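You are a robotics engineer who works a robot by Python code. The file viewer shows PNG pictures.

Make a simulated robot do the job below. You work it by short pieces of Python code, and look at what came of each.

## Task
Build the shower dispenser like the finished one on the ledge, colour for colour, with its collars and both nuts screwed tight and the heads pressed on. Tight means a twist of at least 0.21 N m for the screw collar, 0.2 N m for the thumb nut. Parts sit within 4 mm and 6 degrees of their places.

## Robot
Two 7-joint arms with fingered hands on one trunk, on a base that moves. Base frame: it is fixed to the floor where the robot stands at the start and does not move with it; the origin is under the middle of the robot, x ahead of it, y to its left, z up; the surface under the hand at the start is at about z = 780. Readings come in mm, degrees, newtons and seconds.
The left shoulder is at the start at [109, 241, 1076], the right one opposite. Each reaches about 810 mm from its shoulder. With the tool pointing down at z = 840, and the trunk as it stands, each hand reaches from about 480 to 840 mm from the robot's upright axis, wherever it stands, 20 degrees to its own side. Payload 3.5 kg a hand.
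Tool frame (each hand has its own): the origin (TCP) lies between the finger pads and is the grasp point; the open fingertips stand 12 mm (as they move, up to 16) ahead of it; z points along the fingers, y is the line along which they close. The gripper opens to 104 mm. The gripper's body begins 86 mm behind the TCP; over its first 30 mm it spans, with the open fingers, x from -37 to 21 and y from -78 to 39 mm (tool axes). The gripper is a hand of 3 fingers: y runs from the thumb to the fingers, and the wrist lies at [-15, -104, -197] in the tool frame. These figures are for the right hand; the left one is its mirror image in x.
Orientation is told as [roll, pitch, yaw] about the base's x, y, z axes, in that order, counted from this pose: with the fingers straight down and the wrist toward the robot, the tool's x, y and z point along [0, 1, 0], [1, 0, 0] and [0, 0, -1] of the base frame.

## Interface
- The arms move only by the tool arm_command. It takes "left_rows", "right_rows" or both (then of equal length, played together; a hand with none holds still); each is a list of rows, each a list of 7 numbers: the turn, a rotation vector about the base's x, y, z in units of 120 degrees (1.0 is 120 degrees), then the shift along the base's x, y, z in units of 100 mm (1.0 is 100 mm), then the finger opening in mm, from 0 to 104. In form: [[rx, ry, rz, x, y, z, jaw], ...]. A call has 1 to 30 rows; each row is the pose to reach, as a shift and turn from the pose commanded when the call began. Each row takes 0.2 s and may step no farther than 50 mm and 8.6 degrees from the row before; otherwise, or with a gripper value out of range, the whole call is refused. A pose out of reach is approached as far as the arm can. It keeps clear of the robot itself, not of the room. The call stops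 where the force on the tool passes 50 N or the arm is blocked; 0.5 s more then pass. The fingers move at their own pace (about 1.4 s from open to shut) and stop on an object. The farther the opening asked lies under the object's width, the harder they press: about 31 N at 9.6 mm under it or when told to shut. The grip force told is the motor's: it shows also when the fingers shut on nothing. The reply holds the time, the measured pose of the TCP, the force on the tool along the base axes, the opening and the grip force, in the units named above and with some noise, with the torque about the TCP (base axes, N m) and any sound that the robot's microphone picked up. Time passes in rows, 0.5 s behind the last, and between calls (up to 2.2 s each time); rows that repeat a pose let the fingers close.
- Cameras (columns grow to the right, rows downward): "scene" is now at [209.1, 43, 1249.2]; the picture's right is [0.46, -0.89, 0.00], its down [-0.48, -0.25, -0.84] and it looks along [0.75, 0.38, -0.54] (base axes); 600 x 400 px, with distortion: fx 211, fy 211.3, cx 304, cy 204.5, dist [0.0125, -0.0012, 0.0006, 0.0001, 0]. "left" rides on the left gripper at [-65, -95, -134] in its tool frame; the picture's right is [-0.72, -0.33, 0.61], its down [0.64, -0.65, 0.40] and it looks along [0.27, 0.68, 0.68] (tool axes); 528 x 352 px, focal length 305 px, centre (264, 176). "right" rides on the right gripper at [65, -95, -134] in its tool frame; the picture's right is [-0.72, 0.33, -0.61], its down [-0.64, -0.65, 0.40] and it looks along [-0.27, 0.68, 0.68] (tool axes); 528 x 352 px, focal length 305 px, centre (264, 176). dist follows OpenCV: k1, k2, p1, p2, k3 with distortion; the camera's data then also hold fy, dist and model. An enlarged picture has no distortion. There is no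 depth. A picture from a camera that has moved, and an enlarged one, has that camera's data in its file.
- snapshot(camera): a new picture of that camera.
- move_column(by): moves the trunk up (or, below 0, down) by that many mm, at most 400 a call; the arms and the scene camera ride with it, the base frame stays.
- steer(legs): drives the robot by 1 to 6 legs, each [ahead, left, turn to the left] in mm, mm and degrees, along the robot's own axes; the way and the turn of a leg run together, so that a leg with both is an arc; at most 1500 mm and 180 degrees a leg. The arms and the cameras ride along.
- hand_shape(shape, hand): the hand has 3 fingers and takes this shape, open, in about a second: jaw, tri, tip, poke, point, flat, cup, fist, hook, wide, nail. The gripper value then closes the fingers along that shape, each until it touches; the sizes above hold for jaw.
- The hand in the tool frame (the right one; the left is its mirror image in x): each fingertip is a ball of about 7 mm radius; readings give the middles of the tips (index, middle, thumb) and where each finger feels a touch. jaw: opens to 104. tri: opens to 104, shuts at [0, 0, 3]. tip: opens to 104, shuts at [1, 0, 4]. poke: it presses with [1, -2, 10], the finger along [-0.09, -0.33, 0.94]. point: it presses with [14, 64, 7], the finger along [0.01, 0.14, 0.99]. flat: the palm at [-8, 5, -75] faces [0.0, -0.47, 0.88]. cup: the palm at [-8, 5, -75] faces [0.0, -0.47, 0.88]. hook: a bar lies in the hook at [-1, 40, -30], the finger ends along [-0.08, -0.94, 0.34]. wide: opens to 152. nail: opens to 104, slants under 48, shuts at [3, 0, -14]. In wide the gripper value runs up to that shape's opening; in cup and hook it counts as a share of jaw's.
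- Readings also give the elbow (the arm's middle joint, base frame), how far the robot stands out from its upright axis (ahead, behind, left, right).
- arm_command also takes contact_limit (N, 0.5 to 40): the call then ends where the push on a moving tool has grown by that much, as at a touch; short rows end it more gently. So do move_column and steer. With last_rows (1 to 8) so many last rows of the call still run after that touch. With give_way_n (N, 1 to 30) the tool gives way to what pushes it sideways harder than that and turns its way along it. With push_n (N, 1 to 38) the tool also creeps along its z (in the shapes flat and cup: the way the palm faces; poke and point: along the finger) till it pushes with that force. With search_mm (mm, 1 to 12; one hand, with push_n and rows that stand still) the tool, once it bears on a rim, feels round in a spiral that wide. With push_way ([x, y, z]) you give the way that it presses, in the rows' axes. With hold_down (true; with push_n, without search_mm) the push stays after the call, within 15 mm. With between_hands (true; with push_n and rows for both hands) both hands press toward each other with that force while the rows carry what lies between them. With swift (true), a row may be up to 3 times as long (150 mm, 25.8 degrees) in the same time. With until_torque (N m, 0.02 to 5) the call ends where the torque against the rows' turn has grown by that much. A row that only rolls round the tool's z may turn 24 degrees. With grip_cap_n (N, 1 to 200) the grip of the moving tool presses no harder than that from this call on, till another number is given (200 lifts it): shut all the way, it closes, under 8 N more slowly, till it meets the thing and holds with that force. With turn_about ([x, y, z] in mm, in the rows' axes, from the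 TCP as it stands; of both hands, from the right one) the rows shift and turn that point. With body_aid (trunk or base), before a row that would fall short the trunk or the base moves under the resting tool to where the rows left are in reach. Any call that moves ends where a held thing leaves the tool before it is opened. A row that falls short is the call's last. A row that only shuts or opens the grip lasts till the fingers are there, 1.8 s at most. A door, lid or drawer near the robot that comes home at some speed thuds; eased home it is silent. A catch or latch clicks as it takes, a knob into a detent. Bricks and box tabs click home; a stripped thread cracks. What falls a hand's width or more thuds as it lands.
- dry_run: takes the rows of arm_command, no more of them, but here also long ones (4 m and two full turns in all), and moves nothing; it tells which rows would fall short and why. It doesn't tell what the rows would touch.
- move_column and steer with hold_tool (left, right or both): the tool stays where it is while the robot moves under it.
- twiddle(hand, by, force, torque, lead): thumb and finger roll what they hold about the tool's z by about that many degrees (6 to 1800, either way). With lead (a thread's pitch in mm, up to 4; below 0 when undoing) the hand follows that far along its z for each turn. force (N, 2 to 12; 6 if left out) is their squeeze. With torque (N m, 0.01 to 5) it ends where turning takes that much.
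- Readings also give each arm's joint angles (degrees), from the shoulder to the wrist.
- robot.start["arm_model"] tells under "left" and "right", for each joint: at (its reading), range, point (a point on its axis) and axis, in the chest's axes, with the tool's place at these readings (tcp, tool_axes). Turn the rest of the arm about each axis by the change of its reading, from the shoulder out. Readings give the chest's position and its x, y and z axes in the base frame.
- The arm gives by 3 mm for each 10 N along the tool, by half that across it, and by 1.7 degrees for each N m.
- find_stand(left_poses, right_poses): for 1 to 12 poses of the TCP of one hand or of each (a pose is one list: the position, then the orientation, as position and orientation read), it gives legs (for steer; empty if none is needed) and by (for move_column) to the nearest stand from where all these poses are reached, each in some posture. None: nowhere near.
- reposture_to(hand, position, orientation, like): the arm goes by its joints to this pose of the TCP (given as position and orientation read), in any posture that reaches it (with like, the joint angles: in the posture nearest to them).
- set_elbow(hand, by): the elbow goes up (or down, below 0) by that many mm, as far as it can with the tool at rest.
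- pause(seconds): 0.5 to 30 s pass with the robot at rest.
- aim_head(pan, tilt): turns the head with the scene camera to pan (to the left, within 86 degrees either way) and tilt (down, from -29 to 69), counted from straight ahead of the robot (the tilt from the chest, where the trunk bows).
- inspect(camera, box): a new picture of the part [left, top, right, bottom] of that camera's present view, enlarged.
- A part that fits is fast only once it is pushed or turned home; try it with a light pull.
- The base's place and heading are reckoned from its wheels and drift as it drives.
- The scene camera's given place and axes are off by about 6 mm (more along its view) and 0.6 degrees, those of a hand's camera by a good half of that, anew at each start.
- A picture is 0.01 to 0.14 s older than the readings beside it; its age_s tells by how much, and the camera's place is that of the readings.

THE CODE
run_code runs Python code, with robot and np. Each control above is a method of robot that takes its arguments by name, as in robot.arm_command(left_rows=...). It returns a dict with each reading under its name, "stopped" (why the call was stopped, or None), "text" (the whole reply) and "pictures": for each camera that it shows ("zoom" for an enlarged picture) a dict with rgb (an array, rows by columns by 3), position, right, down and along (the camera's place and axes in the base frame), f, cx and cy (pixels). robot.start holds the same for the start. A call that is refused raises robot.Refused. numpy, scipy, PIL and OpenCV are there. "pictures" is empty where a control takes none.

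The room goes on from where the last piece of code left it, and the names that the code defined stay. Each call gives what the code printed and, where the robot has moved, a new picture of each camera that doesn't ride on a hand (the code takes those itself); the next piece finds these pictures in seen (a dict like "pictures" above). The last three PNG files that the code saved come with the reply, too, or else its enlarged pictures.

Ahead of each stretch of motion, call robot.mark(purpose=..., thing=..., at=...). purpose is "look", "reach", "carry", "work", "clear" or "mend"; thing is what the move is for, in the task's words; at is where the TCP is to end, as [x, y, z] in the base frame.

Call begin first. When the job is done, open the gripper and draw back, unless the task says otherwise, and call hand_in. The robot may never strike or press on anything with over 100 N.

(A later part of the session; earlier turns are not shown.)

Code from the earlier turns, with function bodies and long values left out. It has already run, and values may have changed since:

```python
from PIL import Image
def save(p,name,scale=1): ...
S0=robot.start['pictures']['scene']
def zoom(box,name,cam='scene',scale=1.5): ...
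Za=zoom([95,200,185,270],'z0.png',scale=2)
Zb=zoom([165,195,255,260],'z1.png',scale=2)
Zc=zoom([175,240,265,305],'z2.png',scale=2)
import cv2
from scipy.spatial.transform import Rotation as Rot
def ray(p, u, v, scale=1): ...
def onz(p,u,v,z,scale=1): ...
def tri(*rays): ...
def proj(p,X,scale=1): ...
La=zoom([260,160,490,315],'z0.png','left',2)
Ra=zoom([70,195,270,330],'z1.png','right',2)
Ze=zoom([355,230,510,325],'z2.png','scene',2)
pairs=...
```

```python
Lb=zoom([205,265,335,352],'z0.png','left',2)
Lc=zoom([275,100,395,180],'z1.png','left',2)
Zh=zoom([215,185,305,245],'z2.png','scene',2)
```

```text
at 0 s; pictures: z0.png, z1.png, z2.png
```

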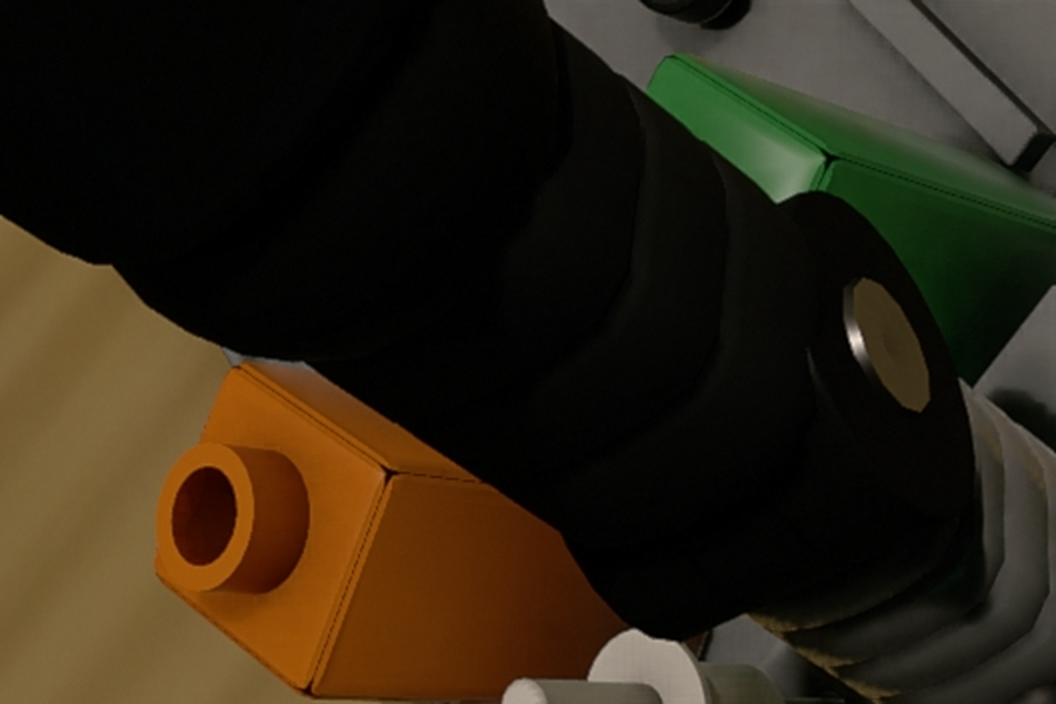

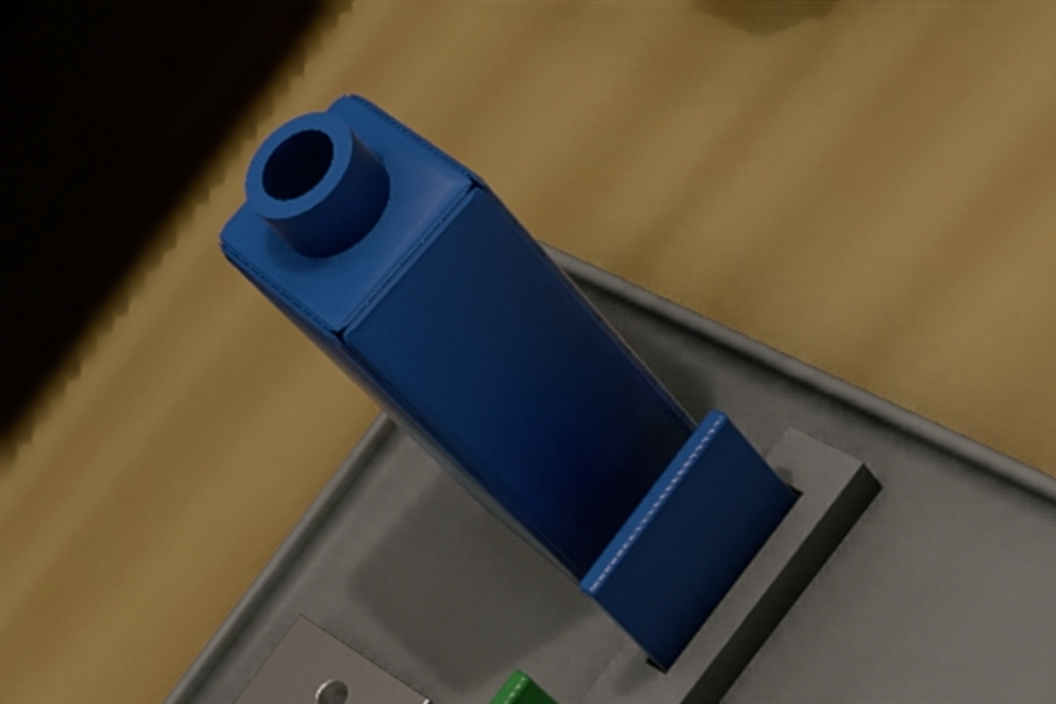

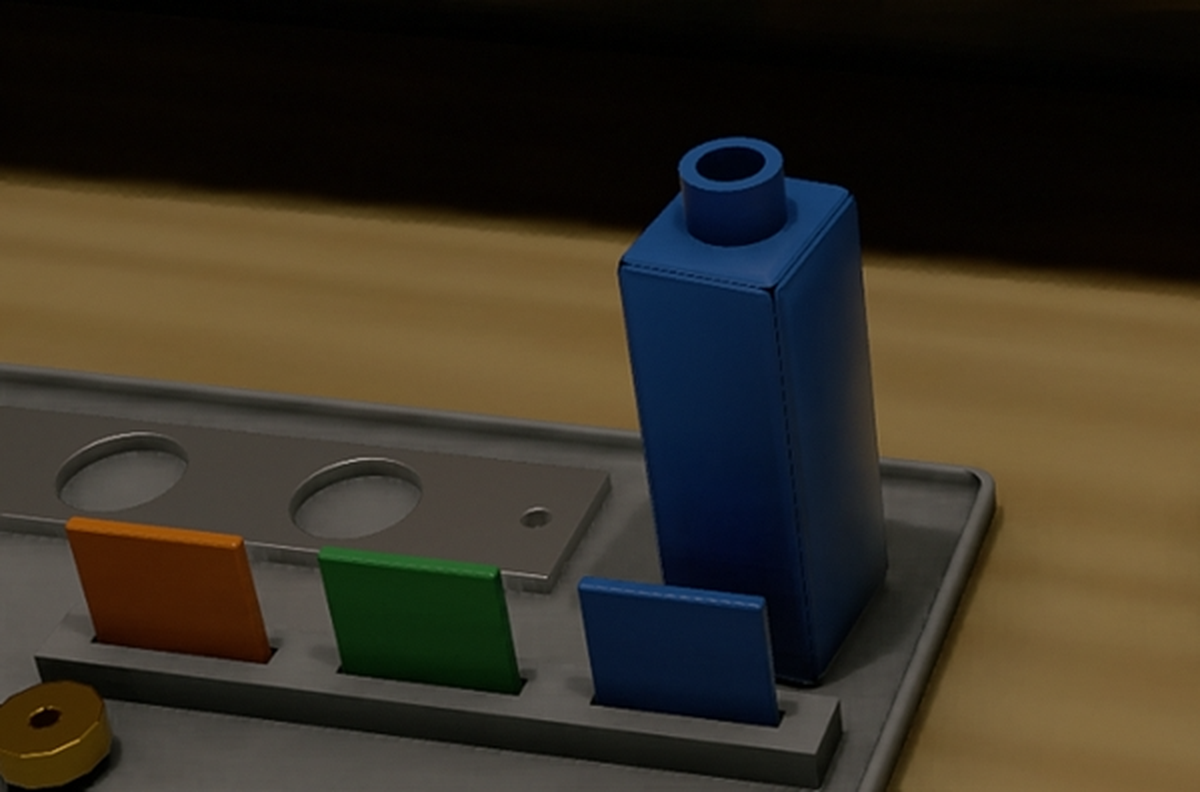

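```python
psi=np.radians(16.3); U=np.array([np.cos(psi),np.sin(psi),0]); V=np.array([-np.sin(psi),np.cos(psi),0]); Zv=np.array([0,0,1.])
def uvz(X): X=np.array(X); return np.array([X@U,X@V,X[2]])
def xyz(u,v,z): return U*u+V*v+Zv*z
def T(name,*rs):
    X,e=tri(*rs); print(name,X,uvz(X),e); return X
T('blue neck',ray(Lc,298,164,2),ray(Zh,731,163,2))
T('blue FR',ray(Lc,478,183,2),ray(Zh,772,290,2))
T('blue FL',ray(Lc,341,335,2),ray(Zh,620,265,2))
T('blue BR',ray(Lc,350,96,2),ray(Zh,850,190,2))
T('bluelab L',ray(Lc,588,590,2),ray(Zh,582,581,2))
T('bluelab R',ray(Lc,719,413,2),ray(Zh,764,600,2))
T('rack FR',ray(Lc,864,463,2),ray(Zh,817,749,2))
T('rack FR bot',ray(Lc,882,485,2),ray(Zh,820,786,2))
T('orange neck',ray(Lb,204,515,2),ray(Za,627,127,2))
T('orange FR',ray(Lb,390,473,2),ray(Za,704,228,2))
T('orange FL',ray(Lb,309,692,2),ray(Za,531,245,2))
T('orange BR',ray(Lb,238,366,2),ray(Za,774,126,2))
T('green FR',ray(Lb,828,159,2),ray(Za,977,353,2))
T('green BR',ray(Lb,672,56,2),ray(Za,1046,250,2))
T('pump3 top',ray(Lb,522,700,2),ray(Za,679,304,2))
print('green neck',uvz(onz(Za,888,246,902,2)))
for uv in [(238,249),(455,277),(679,304)]: print('pump',uvz(onz(Za,*uv,905,2)))
for k,X in dict(c1=[471.9,481.9,790],c2=[467.2,425.3,790],c3=[388,436.6,790],n2=[422.3,339.2,788],n1=[534,519,789],h2=[623.7,587,779],head=[535.6,590,796],olab=[571,511,824],glab=[590.5,448.5,824],post=[609.2,58.9,928],p1=[623.8,8.3,810],p3=[662,-123.4,812],s1=[584,-4.5,808]).items(): print(k,uvz(X))
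```

```text
blue neck [657.4 392.4 913.5] [741.1 192.1 913.5] [1.2, 1.2]
blue FR [638.8 369.9 895.7] [717.  175.8 895.7] [1.2, 1.2]
blue FL [632.1 407.5 895.8] [721.1 213.7 895.8] [0.7, 0.7]
blue BR [681.8 377.  896.3] [760.2 170.4 896.3] [2.0, 2.0]
bluelab L [603.  406.7 822.9] [692.9 221.1 822.9] [0.7, 0.7]
bluelab R [617.4 364.6 822. ] [694.9 176.7 822. ] [1.1, 1.1]
rack FR [611.9 349.3 785.3] [685.3 163.6 785.3] [1.3, 1.3]
rack FR bot [612.3 349.4 773.5] [685.7 163.5 773.5] [0.8, 0.8]
orange neck [437.5 664.6 913.4] [606.5 515.  913.4] [1.3, 1.3]
orange FR [432.2 636.7 895.4] [593.5 489.8 895.4] [1.1, 1.1]
orange FL [408.8 666.4 895.7] [579.4 524.9 895.7] [1.1, 1.1]
orange BR [465.8 661.3 897.1] [632.6 504.  897.1] [0.9, 0.9]
green FR [431.6 533.7 895.8] [564.1 391.1 895.8] [1.1, 1.1]
green BR [462.8 551.6 897.5] [599.  399.5 897.5] [0.9, 0.9]
pump3 top [404.9 631.2 883.6] [565.8 492.2 883.6] [11.7, 11.7]
green neck [587.3 432.  902. ]
pump [554.1 576.8 905. ]
pump [554.8 517.6 905. ]
pump [556.1 459.  905. ]
c1 [588.2 330.1 790. ]
c2 [567.8 277.1 790. ]
c3 [494.9 310.2 790. ]
n2 [500.5 207.  788. ]
n1 [658.2 348.3 789. ]
h2 [763.4 388.4 779. ]
head [679.7 416.  796. ]
olab [691.5 330.2 824. ]
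glab [692.6 264.7 824. ]
post [ 601.2 -114.4  928. ]
p1 [ 601.1 -167.1  810. ]
p3 [ 600.8 -304.2  812. ]
s1 [ 559.3 -168.2  808. ]
at 0 s; pictures: none, as the robot has not moved
```

```python
def quad(p,pts,z,s=2):
    P=[uvz(onz(p,*q,z,s)) for q in pts]
    for i in range(len(P)):
        d=P[(i+1)%len(P)]-P[i]; print('  ',P[i],'len %.1f ang %.1f'%(np.linalg.norm(d),np.degrees(np.arctan2(d[1],d[0]))))
print('blue');quad(Lc,[(220,242),(341,336),(481,183),(350,93)],896)
print('blue');quad(Zh,[(618,265),(772,290),(854,188)],896)
print('orange');quad(Lb,[(154,574),(309,694),(391,473),(237,364)],896)
print('orange');quad(Za,[(529,245),(705,228),(776,124)],896)
print('green');quad(Za,[(776,362),(978,354),(1048,247)],896)
print('p1');quad(Ra,[(344,173),(504,230),(460,373),(288,319)],810)
print('p2');quad(Ra,[(559,251),(702,301),(670,438),(519,393)],810)
print('s1');quad(Ra,[(269,382),(436,431),(431,452),(260,405)],810)
AM=robot.start['arm_model']
R0m=np.array([[0,1,0],[1,0,0],[0,0,-1.]]).T
def Rtool(yaw,pitch=0,roll=0): return Rot.from_euler('xyz',[roll,pitch,yaw],degrees=True).as_matrix()@R0m
def fk(side,q,full=False):
    m=AM[side]; R=np.eye(3); t=np.zeros(3); pts=[];axs=[]
    for i in range(7):
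        a=np.array(m['axis'][i]);a=a/np.linalg.norm(a);p=np.array(m['point'][i])
        pts.append(R@p+t);axs.append(R@a)
        Ri=Rot.from_rotvec(a*np.radians(q[i]-m['at'][i])).as_matrix()
        t=R@(p-Ri@p)+t; R=R@Ri
    X=R@np.array(m['tcp'])+t; Rt=R@np.array(m['tool_axes']).T
    return (X,Rt,np.array(pts),np.array(axs)) if full else (X,Rt)
def ik(side,X,Rt,q0,chest,iters=80):
    cp,cR=chest; Xc=cR.T@(np.array(X)-cp); Rc=cR.T@Rt
    rng=np.array(AM[side]['range']); mid=rng.mean(1); half=(rng[:,1]-rng[:,0])/2
    q=np.array(q0,float)
    for it in range(iters):
        x,r,pts,axs=fk(side,q,True)
        e=np.r_[(Xc-x)/200,Rot.from_matrix(Rc@r.T).as_rotvec()]
        J=np.vstack([np.cross(axs,x-pts).T/200,axs.T])
        Jp=J.T@np.linalg.inv(J@J.T+1e-3*np.eye(6))
        g=-((q-mid)/half)**5*0.3
        dq=Jp@e+((np.eye(7)-np.linalg.pinv(J)@J)@g if it<iters-10 else 0)
        dq=dq*min(1,0.3/max(1e-9,np.abs(dq).max()))
        q=np.clip(q+np.degrees(dq),rng[:,0],rng[:,1])
    x,r,pts,axs=fk(side,q,True)
    err=np.linalg.norm(Xc-x)+np.degrees(np.linalg.norm(Rot.from_matrix(Rc@r.T).as_rotvec()))
    marg=np.minimum(q-rng[:,0],rng[:,1]-q)
    return q,err,marg,cp+cR@pts[3]
def chest_at(x,y,h,dz=0):
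    Rz=Rot.from_euler('z',h,degrees=True).as_matrix()
    return np.array([x,y,0])+Rz@np.array([92.7,2,1080.8+dz]), Rz@Rot.from_euler('y',14.41,degrees=True).as_matrix()
_,_,pts,_=fk('left',AM['left']['at'],True); print(np.linalg.norm(np.diff(pts,axis=0),axis=1), np.linalg.norm(pts[5]-pts[1]))
q=np.array(AM['left']['at']);q[3]=2;_,_,pts,_=fk('left',q,True);print(np.linalg.norm(pts[5]-pts[1]))
q[3]=25;_,_,pts,_=fk('left',q,True);print(np.linalg.norm(pts[5]-pts[1]))
def P(u,v,z,yaw): return [*map(float,xyz(u,v,z)),0,0,yaw+16.3]
for poses in ([P(692,330,815,90),P(559,-305,830,-90),P(763,388,780,0),P(601,-236,940,0)],[P(692,330,815,0),P(559,-305,830,180)],[P(601,-357,920,-60),P(550,570,890,45)]):
    print(robot.find_stand(left_poses=poses)['text'])
```

```text
blue
   [762.8 209.6 896. ] len 43.3 ang 173.8
   [719.8 214.3 896. ] len 38.4 ang -97.7
   [714.6 176.2 896. ] len 44.1 ang -6.9
   [758.4 170.9 896. ] len 38.9 ang 83.6
blue
   [721.8 214.1 896. ] len 38.6 ang -94.9
   [718.5 175.6 896. ] len 47.1 ang -6.9
   [765.3 170.  896. ] len 61.9 ang 134.6
orange
   [620.8 541.4 896. ] len 44.1 ang -157.6
   [580.1 524.6 896. ] len 38.3 ang -68.5
   [594.1 489.  896. ] len 43.7 ang 20.8
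   [635.  504.5 896. ] len 39.5 ang 111.0
orange
   [577.7 525.  896. ] len 38.9 ang -69.0
   [591.6 488.7 896. ] len 45.5 ang 22.1
   [633.7 505.8 896. ] len 59.2 ang 161.1
green
   [551.3 433.4 896. ] len 44.3 ang -75.5
   [562.4 390.5 896. ] len 39.9 ang 16.1
   [600.7 401.6 896. ] len 58.8 ang 147.3
p1
   [ 623.2 -141.   810. ] len 49.8 ang -89.5
   [ 623.6 -190.8  810. ] len 44.2 ang -179.2
   [ 579.5 -191.4  810. ] len 50.0 ang 90.2
   [ 579.3 -141.4  810. ] len 43.9 ang 0.5
p2
   [ 623.4 -209.2  810. ] len 50.5 ang -89.2
   [ 624.1 -259.7  810. ] len 44.1 ang -179.7
   [ 580.  -259.9  810. ] len 50.1 ang 91.0
   [ 579.1 -209.9  810. ] len 44.2 ang 0.9
s1
   [ 562.2 -142.8  810. ] len 47.2 ang -89.8
   [ 562.4 -189.9  810. ] len 5.7 ang -175.1
   [ 556.7 -190.4  810. ] len 47.7 ang 90.8
   [ 556.  -142.8  810. ] len 6.2 ang 0.0
[ 67.   90.5 213.1  93.7 189.2  55. ] 364.72066023190956
580.9555073843811
578.7350988584562
legs: [[150.0, 0.0, 0.0]]
by: 0.0
legs: [[225.0, -150.0, 0.0]]
by: 0.0
legs: [[225.0, 0.0, 0.0]]
by: 0.0
at 0 s; pictures: scene
```

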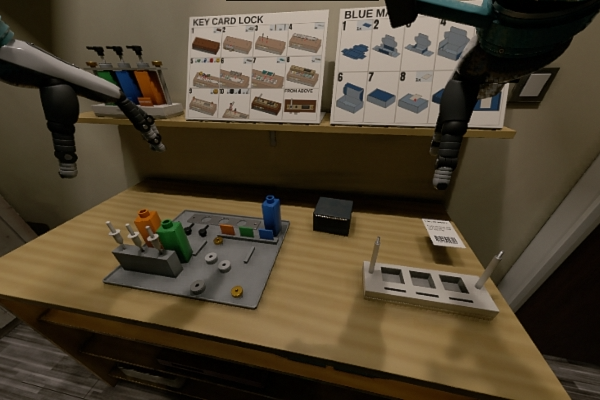

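```python
def reach_need(u0,v0,h,poses,side='left'):
    X0=xyz(u0,v0,0); ch=chest_at(X0[0],X0[1],h+16.3)
    sh=ch[0]+ch[1]@np.array([20,240.5 if side=='left' else -240.5,0])
    out=[]
    for n,(u,v,z,yaw) in poses.items():
        W=xyz(u,v,z)+Rtool(yaw+16.3)@np.array([15 if side=='left' else -15,-104,-197])
        out.append(np.linalg.norm(W-sh))
    return np.array(out)
poses=dict(labO=(692,330,815,90),labOp=(559,-305,830,-90),plate=(763,388,780,0),platep=(601,-236,940,0),blue=(741,192,880,-7),bluep=(601,-236,900,-90),
 orange=(606,515,880,21),orangep=(601,-305,930,-90),green=(580,415,880,15),greenp=(601,-168,930,0),pump=(540,560,890,30),pumpp=(601,-305,1040,-50),nut=(601,-357,930,-55),head=(680,480,790,70),headp=(601,-305,975,-110))
print(list(poses))
for u0 in (0,50,80,110):
  for h in (0,-20,-40):
    best=min(((reach_need(u0,v0,h,poses).max(),v0) for v0 in range(-300,100,20)))
    print(u0,h,best,reach_need(u0,best[1],h,poses).round())
```

```text
['labO', 'labOp', 'plate', 'platep', 'blue', 'bluep', 'orange', 'orangep', 'green', 'greenp', 'pump', 'pumpp', 'nut', 'head', 'headp']
0 0 (np.float64(631.8209837277827), -140) [582. 555. 632. 507. 540. 556. 552. 590. 471. 465. 533. 561. 576. 598. 631.]
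0 -20 (np.float64(571.5998022492548), -80) [506. 498. 563. 456. 465. 492. 495. 531. 410. 409. 484. 509. 524. 530. 572.]
0 -40 (np.float64(528.707545719872), -20) [459. 447. 529. 410. 417. 438. 476. 479. 387. 359. 472. 463. 477. 495. 520.]
50 0 (np.float64(589.1844020158513), -140) [533. 514. 589. 470. 492. 511. 518. 548. 434. 424. 504. 524. 538. 555. 589.]
50 -20 (np.float64(531.9633294472228), -80) [458. 460. 522. 424. 416. 449. 465. 492. 377. 372. 459. 476. 491. 489. 532.]
50 -40 (np.float64(490.20851624389206), -20) [412. 411. 490. 381. 370. 396. 451. 441. 359. 325. 453. 431. 446. 457. 481.]
80 0 (np.float64(564.5552038692766), -140) [504. 490. 564. 449. 463. 485. 499. 524. 413. 401. 488. 502. 517. 530. 565.]
80 -20 (np.float64(509.0581242291365), -80) [430. 439. 499. 407. 387. 424. 449. 469. 359. 352. 447. 457. 472. 465. 509.]
80 -40 (np.float64(468.15384404721357), -20) [384. 391. 468. 365. 342. 371. 438. 420. 345. 307. 444. 415. 429. 435. 460.]
110 0 (np.float64(540.4691451442761), -140) [476. 467. 539. 429. 434. 459. 480. 500. 393. 379. 473. 482. 496. 506. 540.]
110 -20 (np.float64(486.924392293916), -80) [401. 418. 475. 391. 359. 400. 434. 447. 343. 333. 436. 439. 455. 442. 487.]
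110 -40 (np.float64(447.025339320186), -20) [357. 372. 447. 352. 314. 348. 426. 399. 333. 291. 437. 399. 413. 414. 439.]
at 0 s; pictures: none, as the robot has not moved
```

```python
def scan(ch,u,v,z,side='left',yaws=range(-210,181,30),q0=None):
    q0=np.array(AM[side]['at']) if q0 is None else q0
    res={}
    qs,_,_,_=ik(side,xyz(u,v,z),Rtool(16.3),q0,ch)
    for seq in ([y for y in yaws if y>=0],[y for y in yaws if y<0][::-1]):
        q=qs
        for y in seq:
            q,e,m,el=ik(side,xyz(u,v,z),Rtool(y+16.3),q,ch,40); res[y]=(q,e,m,el)
    return res
X0=xyz(50,-80,0); ch=chest_at(X0[0],X0[1],0)
for n,p in dict(lab=(692,265,815),slot1=(559,-168,830),slot3=(559,-305,830),head=(680,450,790),top=(601,-305,975),pump=(540,560,960),orange=(606,515,880),nutR=(601,-357,930),n2=(500,207,790)).items():
    r=scan(ch,*p); print(n)
    for y in sorted(r):
        q,e,m,el=r[y]
        if e<2: print('   ',y,q.round(),'marg %.0f j%d'%(m.min(),m.argmin()+1),el.round())
```

```text
lab
    -120 [  92.   48.  -67.   19.  102. -111. -129.] marg 4 j6 [ 402.  385. 1038.]
    -90 [ 70.  64. -44.  53. 107. -93. -90.] marg 22 j6 [ 318.  442. 1009.]
    -60 [ 40.  70. -15.  75.  99. -75. -55.] marg 40 j6 [255. 461. 989.]
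    -30 [ 16.  80.  -3.  93.  88. -52. -13.] marg 51 j4 [ 212.  477. 1023.]
    0 [ 13.  83.  -4. 105.  59. -55.  39.] marg 39 j4 [ 210.  479. 1035.]
    30 [ 39.  77. -28. 108.  43. -79.  73.] marg 36 j6 [ 240.  470. 1011.]
    60 [ 70.  71. -59. 102.  43. -98. 102.] marg 17 j6 [ 291.  457. 1018.]
    90 [  98.   63.  -93.   88.   59. -106.  130.] marg 9 j6 [ 344.  436. 1056.]
    120 [ 107.   53. -107.   69.   79. -109.  150.] marg 6 j6 [ 385.  405. 1075.]
    150 [ 105.   45. -111.   45.   95. -112.  164.] marg 3 j6 [ 416.  372. 1069.]
slot1
slot3
head
    -30 [ 27.  69.  11.  51.  90. -73. -57.] marg 42 j6 [232. 463. 981.]
    0 [  3.  66.  29.  74.  70. -61. -12.] marg 54 j6 [185. 461. 963.]
    30 [ -2.  69.  25.  85.  48. -64.  36.] marg 51 j6 [179. 465. 973.]
    60 [ 16.  79.  -6.  84.  43. -75.  78.] marg 40 j6 [ 213.  475. 1017.]
    90 [ 53.  72. -37.  73.  40. -95. 100.] marg 20 j6 [ 268.  462. 1004.]
    120 [  78.   62.  -61.   49.   45. -104.  117.] marg 11 j6 [ 333.  436. 1015.]
top
pump
    -30 [ -16.   81.   82.   43.   81. -104.  -67.] marg 11 j6 [ 176.  482. 1057.]
    0 [-23.  69.  88.  71.  72. -94. -29.] marg 21 j6 [ 134.  471. 1009.]
    30 [-23.  64.  85.  87.  56. -93.   6.] marg 22 j6 [120. 464. 991.]
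    60 [ -25.   66.   80.   93.   41. -100.   39.] marg 15 j6 [126. 468. 999.]
    90 [ -26.   74.   72.   88.   35. -111.   69.] marg 4 j6 [ 152.  477. 1027.]
    150 [ -11.  118.  -12.   49.  105. -102.  124.] marg 13 j6 [ 265.  450. 1185.]
orange
    -30 [ -7.  77.  51.  52.  95. -86. -61.] marg 29 j6 [ 182.  478. 1025.]
    0 [-14.  66.  63.  76.  73. -79. -21.] marg 36 j6 [145. 465. 981.]
    30 [-17.  63.  62.  89.  52. -80.  18.] marg 35 j6 [136. 460. 971.]
    60 [-19.  69.  54.  93.  41. -89.  56.] marg 26 j6 [149. 470. 994.]
    90 [ -18.   81.   42.   85.   44. -100.   89.] marg 15 j6 [ 186.  481. 1041.]
    120 [-16. 114.  -2.  68.  90. -86. 121.] marg 29 j6 [ 267.  457. 1165.]
    150 [-46. 121.  10.  37. 114. -97. 128.] marg 18 j6 [ 337.  435. 1131.]
nutR
n2
    -210 [ -41.  121.   26.  113.  112.  -87. -157.] marg 15 j7 [ 334.  431. 1151.]
    -180 [ -40.  115.   26.  106.  123.  -85. -142.] marg 26 j1 [ 309.  449. 1136.]
    -150 [ -33.  105.   22.  104.  129.  -80. -124.] marg 33 j1 [ 265.  469. 1115.]
    -120 [-11.  79.  17. 108. 115. -85. -93.] marg 30 j6 [ 186.  478. 1020.]
    -90 [-22.  63.  37. 116. 103. -82. -66.] marg 28 j4 [129. 456. 963.]
    -60 [-24.  49.  45. 127.  86. -77. -38.] marg 17 j4 [ 85. 422. 922.]
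    -30 [-26.  41.  45. 139.  64. -75.  -5.] marg 5 j4 [ 59. 392. 898.]
at 0 s; pictures: none, as the robot has not moved
```

```python
import time
def _rot(a,th):
    K=np.array([[0,-a[2],a[1]],[a[2],0,-a[0]],[-a[1],a[0],0]]); return np.eye(3)+np.sin(th)*K+(1-np.cos(th))*K@K
_AX={s:[np.array(a)/np.linalg.norm(a) for a in AM[s]['axis']] for s in AM}; _PT={s:np.array(AM[s]['point']) for s in AM}
def fk(side,q,full=False):
    m=AM[side]; R=np.eye(3); t=np.zeros(3); pts=[];axs=[]
    for i in range(7):
        a=_AX[side][i];p=_PT[side][i]
        pts.append(R@p+t);axs.append(R@a)
        Ri=_rot(a,np.radians(q[i]-m['at'][i]))
        t=R@(p-Ri@p)+t; R=R@Ri
    X=R@np.array(m['tcp'])+t; Rt=R@np.array(m['tool_axes']).T
    return (X,Rt,np.array(pts),np.array(axs)) if full else (X,Rt)
# analytic: elbow from distance, swivel sweep
def _sub2(a1,a2,p,q):
    # rot(a1,t1)rot(a2,t2)p=q
    c=a1@a2; al=(c*(a2@p)-a1@q)/(c*c-1); be=(c*(a1@q)-a2@p)/(c*c-1); cr=np.cross(a1,a2)
    g2=(p@p-al*al-be*be-2*al*be*c)/(cr@cr)
    if g2<0: return []
    return [(_sub1(a1,z,q),_sub1(a2,p,z)) for z in (al*a1+be*a2+s*np.sqrt(g2)*cr for s in (1,-1))]
def _sub1(a,p,q):
    p=p-a*(a@p);q=q-a*(a@q); return np.arctan2(a@np.cross(p,q),p@q)
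def _dec3(ax,R):
    out=[]
    for t1,t2 in _sub2(ax[0],ax[1],ax[2],R@ax[2]):
        M=(_rot(ax[0],t1)@_rot(ax[1],t2)).T@R; p=np.cross(ax[2],ax[1]); out.append((t1,t2,_sub1(ax[2],p,M@p)))
    return out
def allik(side,X,Rt,chest,step=6):
    m=AM[side];ax=_AX[side];pt=_PT[side];at=np.array(m['at']);rng=np.array(m['range'])
    cp,cR=chest; Xc=cR.T@(np.array(X)-cp); Rc=cR.T@Rt
    Rtot=Rc@np.linalg.inv(np.array(m['tool_axes']).T); S=pt[1];W0=pt[5]
    W=Xc+Rtot@(W0-np.array(m['tcp'])); d=np.linalg.norm(W-S)
    qs=np.linspace(14,144,131); 
    if not hasattr(allik,side): setattr(allik,side,np.array([np.linalg.norm(_rot(ax[3],np.radians(q-at[3]))@(W0-pt[3])+pt[3]-S) for q in qs]))
    ds=getattr(allik,side)
    if d>ds.max() or d<ds.min(): return []
    q4=np.interp(-d,-ds,qs); R4=_rot(ax[3],np.radians(q4-at[3])); w=R4@(W0-pt[3])+pt[3]-S
    n=(W-S)/d; a=w/np.linalg.norm(w); c=np.cross(a,n); Ra_=_rot(c/np.linalg.norm(c),np.arctan2(np.linalg.norm(c),a@n))
    out=[]
    for sw in range(0,360,step):
        R3=_rot(n,np.radians(sw))@Ra_
        for t in _dec3(ax[:3],R3):
            q3=(np.degrees(t)+at[:3]+180)%360-180
            if (q3<rng[:3,0]).any() or (q3>rng[:3,1]).any(): continue
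            for s in _dec3(ax[4:],(R3@R4).T@Rtot):
                q=np.r_[q3,q4,(np.degrees(s)+at[4:]+180)%360-180]
                mg=np.minimum(q-rng[:,0],rng[:,1]-q)
                if mg.min()>0: out.append((q,mg,cp+cR@(S+R3@(pt[3]-S))))
    return out
def scan(ch,u,v,z,side='left',yaws=range(-180,181,30)):
    for y in yaws:
        r=[s for s in allik(side,xyz(u,v,z),Rtool(y+16.3),ch) if s[0][5]<0]
        if r:
            q,m,el=max(r,key=lambda s:s[1].min()); print('   ',y,q.round(),'marg %.0f j%d'%(m.min(),m.argmin()+1),el.round(),len(r))
t=time.time()
for n,p in dict(slot1=(559,-168,830),slot3=(559,-305,830),top=(601,-305,975),pumptop=(601,-305,1060),nutR=(601,-357,930),lab=(692,265,815),head=(680,450,790)).items():
    print(n);scan(ch,*p)
print(time.time()-t)
```

```text
slot1
    -180 [ 111.    7. -115.   58.  142.  -92. -121.] marg 22 j5 [ 485.  189. 1098.] 14
    -150 [103.  21. -97.  73. 128. -79. -88.] marg 36 j6 [ 474.  261. 1063.] 17
    -120 [ 97.  32. -89.  90. 113. -63. -53.] marg 51 j5 [ 452.  314. 1043.] 20
    -90 [ 79.  35. -67. 105.  79. -66. -11.] marg 39 j4 [423. 333. 975.] 24
    -60 [ 83.  37. -75. 117.  56. -68.  35.] marg 27 j4 [425. 340. 990.] 28
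    -30 [ 90.  31. -85. 120.  43. -84.  75.] marg 24 j4 [ 448.  312. 1012.] 29
    0 [ 120.   16. -115.  115.   61.  -82.  121.] marg 29 j4 [ 473.  236. 1142.] 19
    30 [ 125.    3. -121.  103.   81.  -87.  144.] marg 26 j2 [ 471.  170. 1168.] 14
    60 [ 128.   -8. -129.   87.  106.  -87.  157.] marg 15 j7 [ 461.  117. 1179.] 11
    90 [ 129.  -16. -141.   70.  133.  -89.  165.] marg 6 j3 [ 450.   77. 1175.] 5
    120 [ 112.   -6. -117.   56.  121. -108. -167.] marg 5 j7 [ 479.  122. 1102.] 5
    150 [ 115.   -6. -129.   51.  145. -100. -151.] marg 15 j6 [ 478.  128. 1115.] 11
    180 [ 111.    7. -115.   58.  142.  -92. -121.] marg 22 j5 [ 485.  189. 1098.] 14
slot3
    -150 [ 100.  -17.  -92.   19.  126.  -91. -100.] marg 6 j2 [ 462.   66. 1051.] 20
    -120 [ 99.   5. -91.  61. 116. -63. -56.] marg 28 j2 [ 484.  178. 1047.] 23
    -90 [ 97.  13. -89.  82.  87. -51.  -6.] marg 36 j2 [ 481.  218. 1039.] 25
    -60 [ 98.  12. -91.  92.  59. -59.  44.] marg 35 j2 [ 481.  216. 1041.] 28
    -30 [ 97.   6. -91.  93.  47. -79.  77.] marg 29 j2 [ 483.  180. 1036.] 28
    0 [101.  -5. -95.  83.  51. -94. 105.] marg 18 j2 [ 480.  125. 1055.] 24
    30 [  99.  -16.  -94.   63.   56. -107.  123.] marg 7 j2 [ 463.   67. 1050.] 10
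top
    -120 [115.  -3. -90.  38. 129. -80. -63.] marg 20 j2 [ 477.  136. 1130.] 22
    -90 [116.   9. -89.  67. 110. -61. -17.] marg 32 j2 [ 479.  201. 1135.] 24
    -60 [117.  11. -90.  81.  85. -62.  30.] marg 34 j2 [ 476.  210. 1144.] 27
    -30 [117.   5. -88.  82.  69. -79.  66.] marg 28 j2 [ 478.  180. 1143.] 26
    0 [117.  -5. -88.  73.  65. -96.  91.] marg 18 j2 [ 473.  126. 1144.] 20
    30 [ 119.  -18.  -92.   50.   70. -108.  108.] marg 5 j2 [ 451.   58. 1145.] 10
pumptop
    -90 [126.   5. -90.  57. 120. -68. -22.] marg 28 j2 [ 465.  180. 1187.] 23
    -60 [128.   8. -90.  72.  98. -66.  23.] marg 31 j2 [ 459.  195. 1198.] 25
    -30 [128.   3. -88.  74.  81. -80.  59.] marg 26 j2 [ 459.  168. 1200.] 26
    0 [129.  -7. -88.  63.  75. -97.  83.] marg 16 j2 [ 452.  113. 1198.] 19
nutR
    -90 [110.  -1. -90.  54. 107. -59. -21.] marg 22 j2 [ 482.  144. 1107.] 23
    -60 [112.   1. -92.  69.  81. -58.  29.] marg 24 j2 [ 482.  157. 1117.] 26
    -30 [112.  -5. -90.  70.  64. -75.  65.] marg 18 j2 [ 478.  126. 1115.] 25
    0 [111. -16. -88.  56.  58. -92.  87.] marg 7 j2 [ 462.   68. 1108.] 16
lab
    -120 [ 104.   47. -128.   19.  153. -104. -135.] marg 11 j6 [ 406.  383. 1055.] 23
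    -90 [ 97.  68. -93.  53. 131. -82. -96.] marg 33 j5 [ 319.  450. 1057.] 40
    -60 [ 53.  77. -39.  75. 111. -66. -58.] marg 49 j6 [ 252.  470. 1025.] 47
    -30 [ 17.  69.   7.  93.  79. -64. -15.] marg 51 j4 [216. 463. 975.] 59
    0 [ 16.  62.  10. 105.  49. -74.  25.] marg 39 j4 [215. 448. 939.] 57
    30 [ 54.  80. -46. 108.  45. -76.  77.] marg 36 j4 [ 243.  474. 1034.] 57
    60 [ 112.   72. -111.  102.   54.  -88.  111.] marg 27 j6 [ 301.  458. 1081.] 50
    90 [ 119.   59. -124.   88.   72.  -95.  135.] marg 20 j6 [ 354.  428. 1105.] 37
    120 [ 80.  -7.  61.  69. -95. -97.  78.] marg 16 j2 [464. 166. 965.] 32
    150 [ 108.    5.  117.   45. -144.  -94.  124.] marg 20 j5 [ 481.  234. 1080.] 24
head
    -30 [ 25.  76.  -2.  51. 105. -66. -58.] marg 49 j4 [ 224.  472. 1007.] 63
    0 [ -5.  71.  28.  74.  77. -55.  -9.] marg 60 j6 [178. 470. 988.] 70
    30 [ -6.  72.  25.  85.  50. -61.  39.] marg 54 j6 [177. 470. 989.] 66
    60 [ 88.  88. -89.  84.  52. -67.  86.] marg 48 j6 [ 222.  480. 1064.] 61
    90 [ 70.  13.  63.  73. -66. -78.  36.] marg 36 j2 [427. 271. 922.] 57
    120 [  95.   17.   96.   49. -122.  -71.   78.] marg 40 j2 [ 458.  297. 1028.] 56
3.6442861557006836
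at 0 s; pictures: none, as the robot has not moved
```

```python
robot.mark(purpose='look',thing='room between the base and the table',at=[362,437,1137])
r=robot.aim_head(pan=0,tilt=69); print(r['text'])
S1=r['pictures'].get('scene') or robot.snapshot(camera='scene')['pictures']['scene']; save(S1,'z0.png',2)
print({k:v for k,v in S1.items() if k!='rgb'})
```

```text
time: 1.4
left_position: [362.1, 436.8, 1136.8]
left_orientation: [0.0, 0.0, 0.0]
left_force: [-0.8, 0.3, 0.8]
left_moment: [-0.02, 0.0, 0.0]
left_finger_gap: 103.5
left_gripper_force: 0.1
left_shape: jaw
left_fingertips: [[-5.4, 57.9, 2.7], [10.5, 59.6, 4.3], [0.4, -59.0, 1.7]]
left_joint angles: [29.0, 90.9, 45.0, 114.0, 100.4, -110.2, 26.3]
left_elbow: [120.6, 541.3, 1104.3]
right_position: [535.0, 9.2, 1140.2]
right_orientation: [-0.1, 0.1, 0.0]
right_force: [-0.1, 0.4, -0.2]
right_moment: [0.02, -0.02, -0.01]
right_finger_gap: 103.7
right_gripper_force: 0.0
right_shape: jaw
right_fingertips: [[6.1, 57.8, 3.5], [-11.0, 58.8, 4.3], [-0.1, -59.5, 1.5]]
right_joint angles: [120.9, 3.0, -58.1, 81.9, 62.8, -115.2, 66.8]
right_elbow: [395.4, -231.7, 1178.2]
trunk travel left (down, up): [-175.0, 579.0]
robot x, y, heading: [-3.0, -3.0, 0.4]
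stands out: [611.0, 240.0, 603.0, 307.0]
chest position: [89.7, -0.1, 1080.8]
chest axes: [[0.9685, 0.0, -0.2489], [0.0, 1.0, 0.0], [0.2489, 0.0, 0.9685]]
head pan, tilt: [0.0, 68.7]
{'position': array([ 183.5,    0. , 1200. ]), 'right': array([-0., -1.,  0.]), 'down': array([-0.9,  0. , -0.4]), 'along': array([ 0.4, -0. , -0.9]), 'f': 211.0, 'cx': 304.0, 'cy': 204.5, 'fy': 211.3, 'dist': array([ 0., -0.,  0.,  0.,  0.]), 'model': 'radial', 'age_s': 0.046}
at 1 s; pictures: scene, z0.png
```

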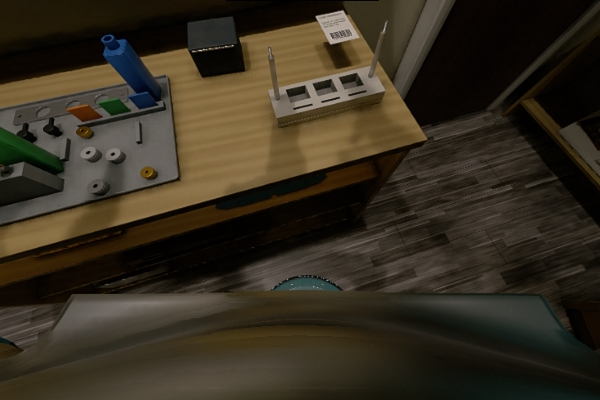

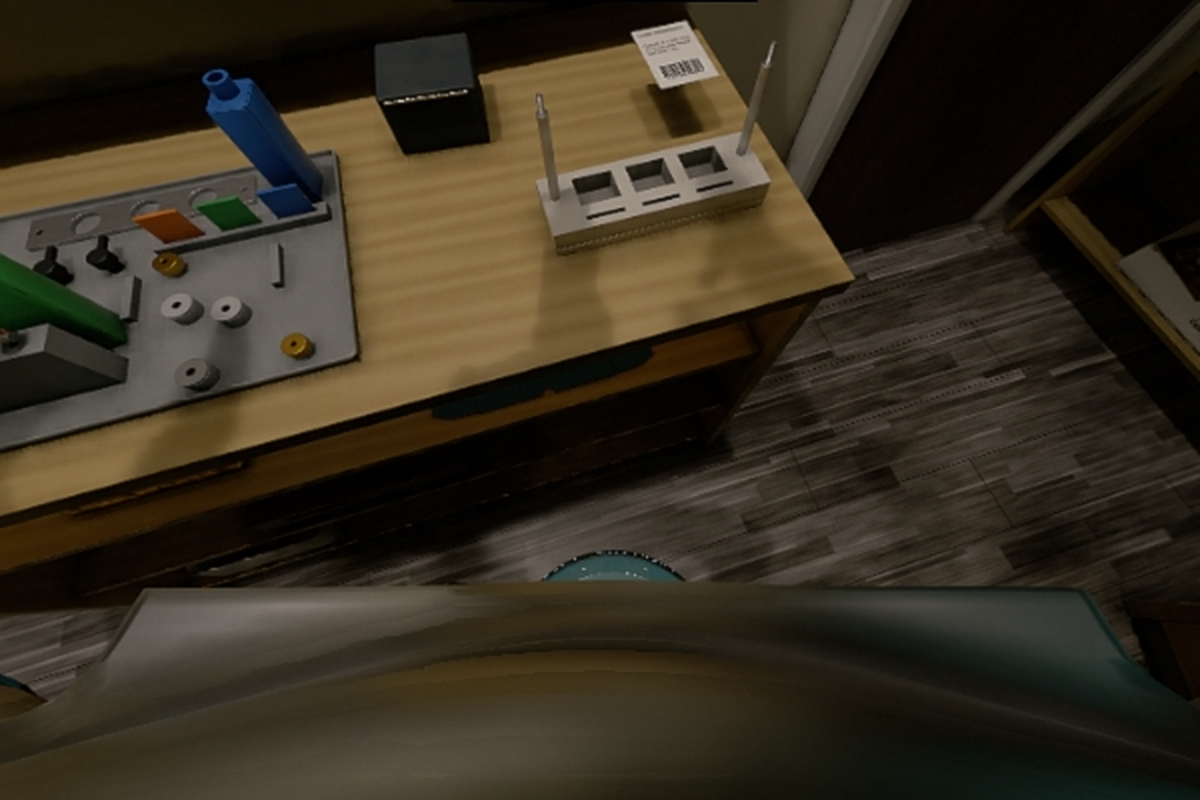

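```python
np.set_printoptions(precision=2)
for z in (0,200,400,750): print(z,onz(S1,305,275,z),onz(S1,562,300,z))
poses=dict(labO=(692,330,815,90),labB=(694,199,870,90),labOp=(559,-305,830,-90),labGp=(559,-168,830,-90),plate=(763,388,780,0),platep=(601,-236,940,0),blue=(741,192,880,-7),bluep=(601,-236,900,-90),
 orange=(606,515,880,21),orangep=(601,-305,990,-90),green=(580,415,880,15),greenp=(601,-168,930,0),pump=(540,560,960,30),pumpp=(601,-305,1060,-50),nut=(601,-357,930,-55),head=(680,480,790,90),headp=(601,-305,1000,-90),n2=(500,207,790,-30),c3=(495,310,790,0))
print(list(poses))
def margins(u0,v0,h):
    X0=xyz(u0,v0,0); ch=chest_at(X0[0],X0[1],h); o=[]
    for n,(u,v,z,y) in poses.items():
        r=[s for s in allik('left',xyz(u,v,z),Rtool(y+16.3),ch,12) if s[0][5]<0 and s[0][4]>0]
        o.append(max(s[1].min() for s in r) if r else -1)
    return np.array(o)
for u0,v0,h in [(50,-80,0),(70,-80,0),(70,-120,0),(70,-120,8),(70,-160,8),(70,-160,16),(40,-120,0),(70,-80,-10)]:
    print(u0,v0,h,margins(u0,v0,h).round().astype(int))
```

```text
0 [243.21  -5.38   0.  ] [  127.92 -1318.98     0.  ]
200 [233.26  -4.48 200.  ] [  137.18 -1099.15   200.  ]
400 [223.31  -3.59 400.  ] [ 146.45 -879.32  400.  ]
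750 [205.89  -2.02 750.  ] [ 162.66 -494.62  750.  ]
['labO', 'labB', 'labOp', 'labGp', 'plate', 'platep', 'blue', 'bluep', 'orange', 'orangep', 'green', 'greenp', 'pump', 'pumpp', 'nut', 'head', 'headp', 'n2', 'c3']
50 -80 0 [22 16 36 39 60 31 46 47 39 32 31 32 31 30 24 32 31  5  9]
70 -80 0 [24 17 36 34 67 30 41 48 35 33 28 33 28 31 24 32 33  2  7]
70 -120 0 [27 18 44 29 57 32 44 47 37 41 30 26 32 39 32 35 41  8 14]
70 -120 8 [24 18 31 39 52 27 50 42 47 27 38 35 41 26 19 35 27  9 13]
70 -160 8 [26 18 38 35 37 33 54 49 50 35 42 28 44 34 27 40 35 15 21]
70 -160 16 [27 20 25 45 16 24 57 35 61 20 49 34 51 22 14 33 20 18 22]
40 -120 0 [24 17 43 36 44 32 52 53 44 39 33 31 35 38 32 39 39 13 17]
70 -80 -10 [35 24 44 23 54 28 35 40 31 51 26 21 21 37 41 46 51  3  9]
at 1 s; pictures: none, as the robot has not moved
```

```python
p=zoom([420,40,600,400],'z0.png',scale=1.5)
im=np.clip((np.asarray(p['rgb'])/255.)**0.5*255,0,255); Image.fromarray(im.astype(np.uint8)).resize((1200,792)).save('z0.png')
Zi=zoom([255,10,405,135],'z1.png',scale=2)
Zj=zoom([0,80,185,215],'z2.png',scale=2)
for uv in [(505,114),(600,240),(410,126),(488,110)]: print(uv,onz(S1,*uv,0))
```

```text
(505, 114) [ 1351.64 -1452.38     0.  ]
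(600, 240) [  437.38 -1664.79     0.  ]
(410, 126) [1247.78 -752.79    0.  ]
(488, 110) [ 1390.09 -1343.32     0.  ]
at 1 s; pictures: z0.png, z1.png, z2.png
```

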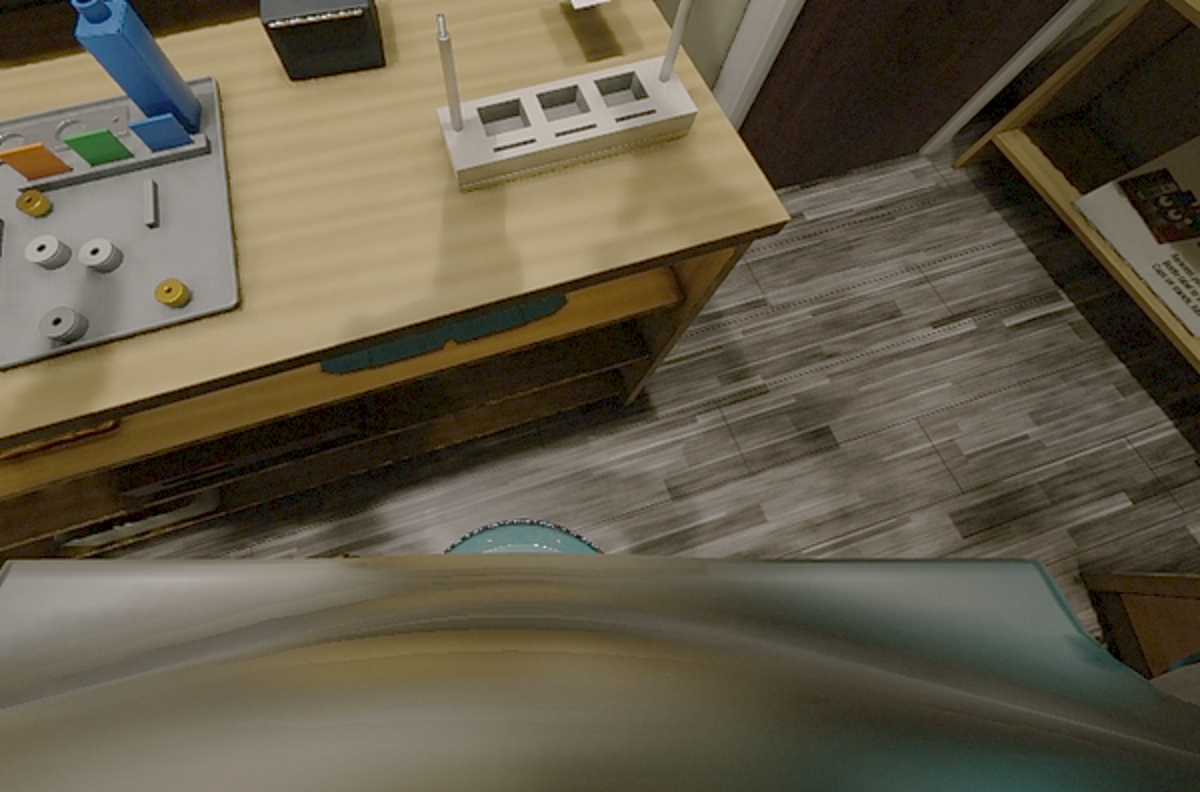

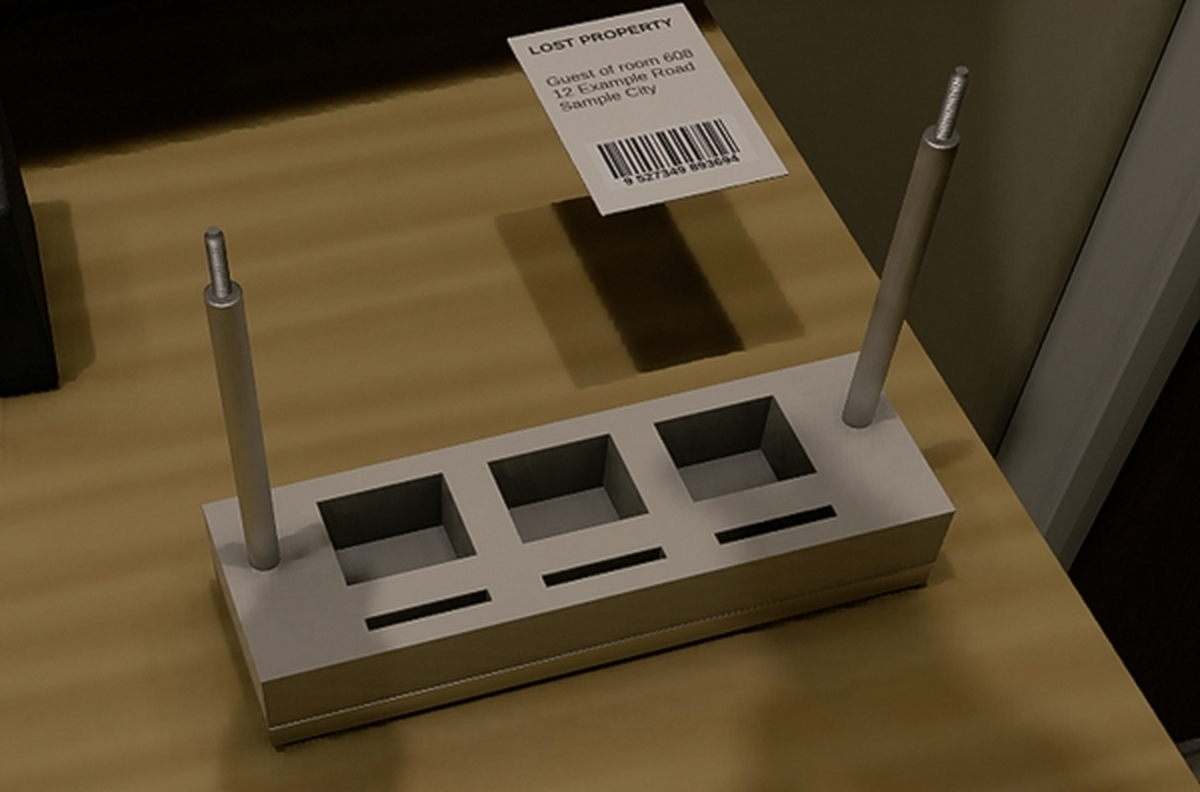

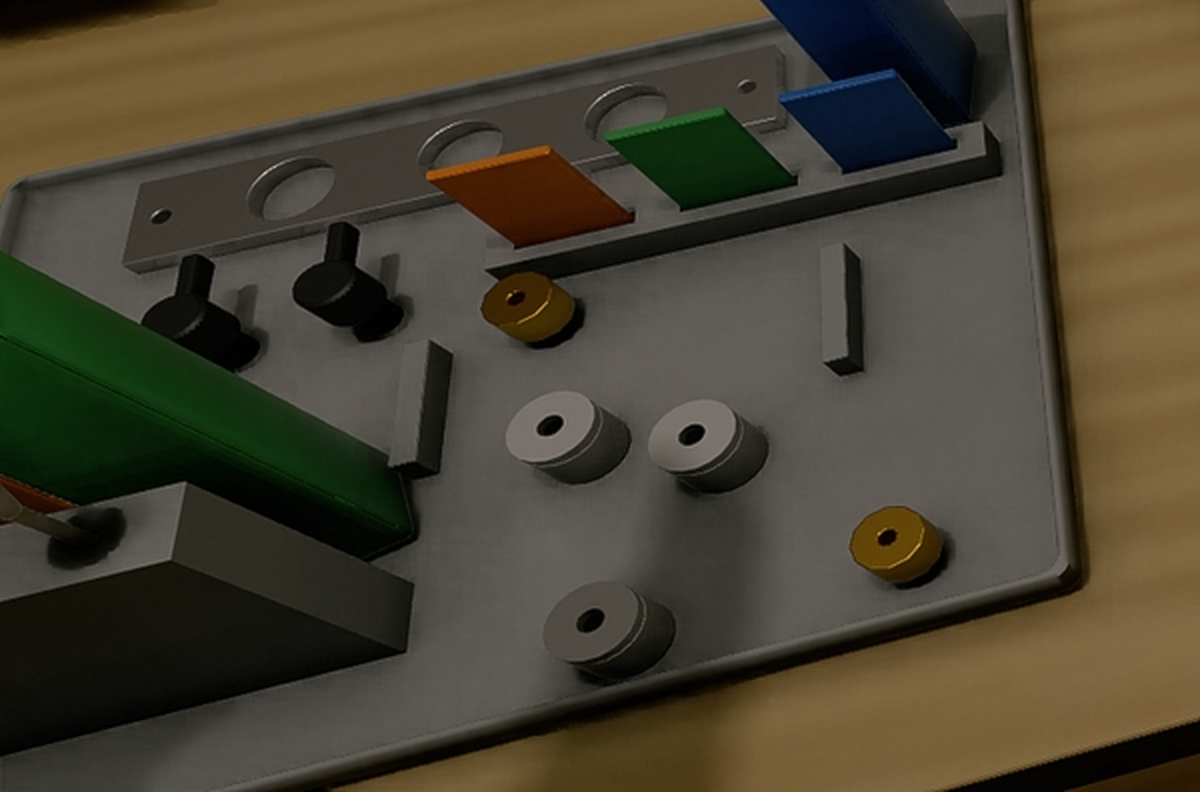

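```python
robot.mark(purpose='reach',thing='stand from which the tray and the dispenser base are both in reach',at=[430,337,1137])
r=robot.steer(legs=[[82,-110,2]]); print(r['text'])
r=robot.aim_head(pan=30,tilt=37)
last=r
S2=r['pictures']['scene']; save(S2,'z0.png',2)
print({k:v for k,v in S2.items() if k!='rgb'}); print(r['robot x, y, heading'],r['left_position'],r['left_orientation'],r['right_position'],r['right_orientation'],r['chest position'],r['chest axes'])
```

```text
time: 3.0
left_position: [431.2, 339.4, 1136.0]
left_orientation: [0.0, -0.1, 2.0]
left_force: [0.1, 0.8, -1.0]
left_moment: [-0.03, 0.0, -0.01]
left_finger_gap: 103.5
left_gripper_force: 0.0
left_shape: jaw
left_fingertips: [[-5.4, 57.9, 2.7], [10.5, 59.6, 4.3], [0.4, -59.0, 1.7]]
left_joint angles: [29.0, 90.9, 45.0, 114.0, 100.4, -110.2, 26.3]
left_elbow: [187.1, 437.8, 1105.6]
right_position: [618.0, -79.8, 1139.0]
right_orientation: [0.0, 0.0, 1.9]
right_force: [0.4, -0.1, 0.0]
right_moment: [-0.01, -0.03, -0.01]
right_finger_gap: 103.7
right_gripper_force: 0.1
right_shape: jaw
right_fingertips: [[6.1, 57.8, 3.5], [-11.0, 58.8, 4.3], [-0.1, -59.5, 1.5]]
right_joint angles: [120.9, 3.0, -58.1, 81.9, 62.8, -115.2, 66.8]
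right_elbow: [486.6, -327.5, 1176.3]
trunk travel left (down, up): [-175.0, 579.0]
robot x, y, heading: [83.5, -107.6, 1.8]
stands out: [611.0, 240.0, 603.0, 307.0]
chest position: [173.2, -104.9, 1081.9]
chest axes: [[0.9679, 0.033, -0.2491], [-0.034, 0.9994, 0.0003], [0.2489, 0.0082, 0.9685]]
head pan, tilt: [0.0, 68.7]
Traceback (most recent call last):
  File "code16", line 6, in <module>
    S2=r['pictures']['scene']; save(S2,'z0.png',2)
       ~~~~~~~~~~~~~^^^^^^^^^
KeyError: 'scene'
at 4 s; pictures: scene
```

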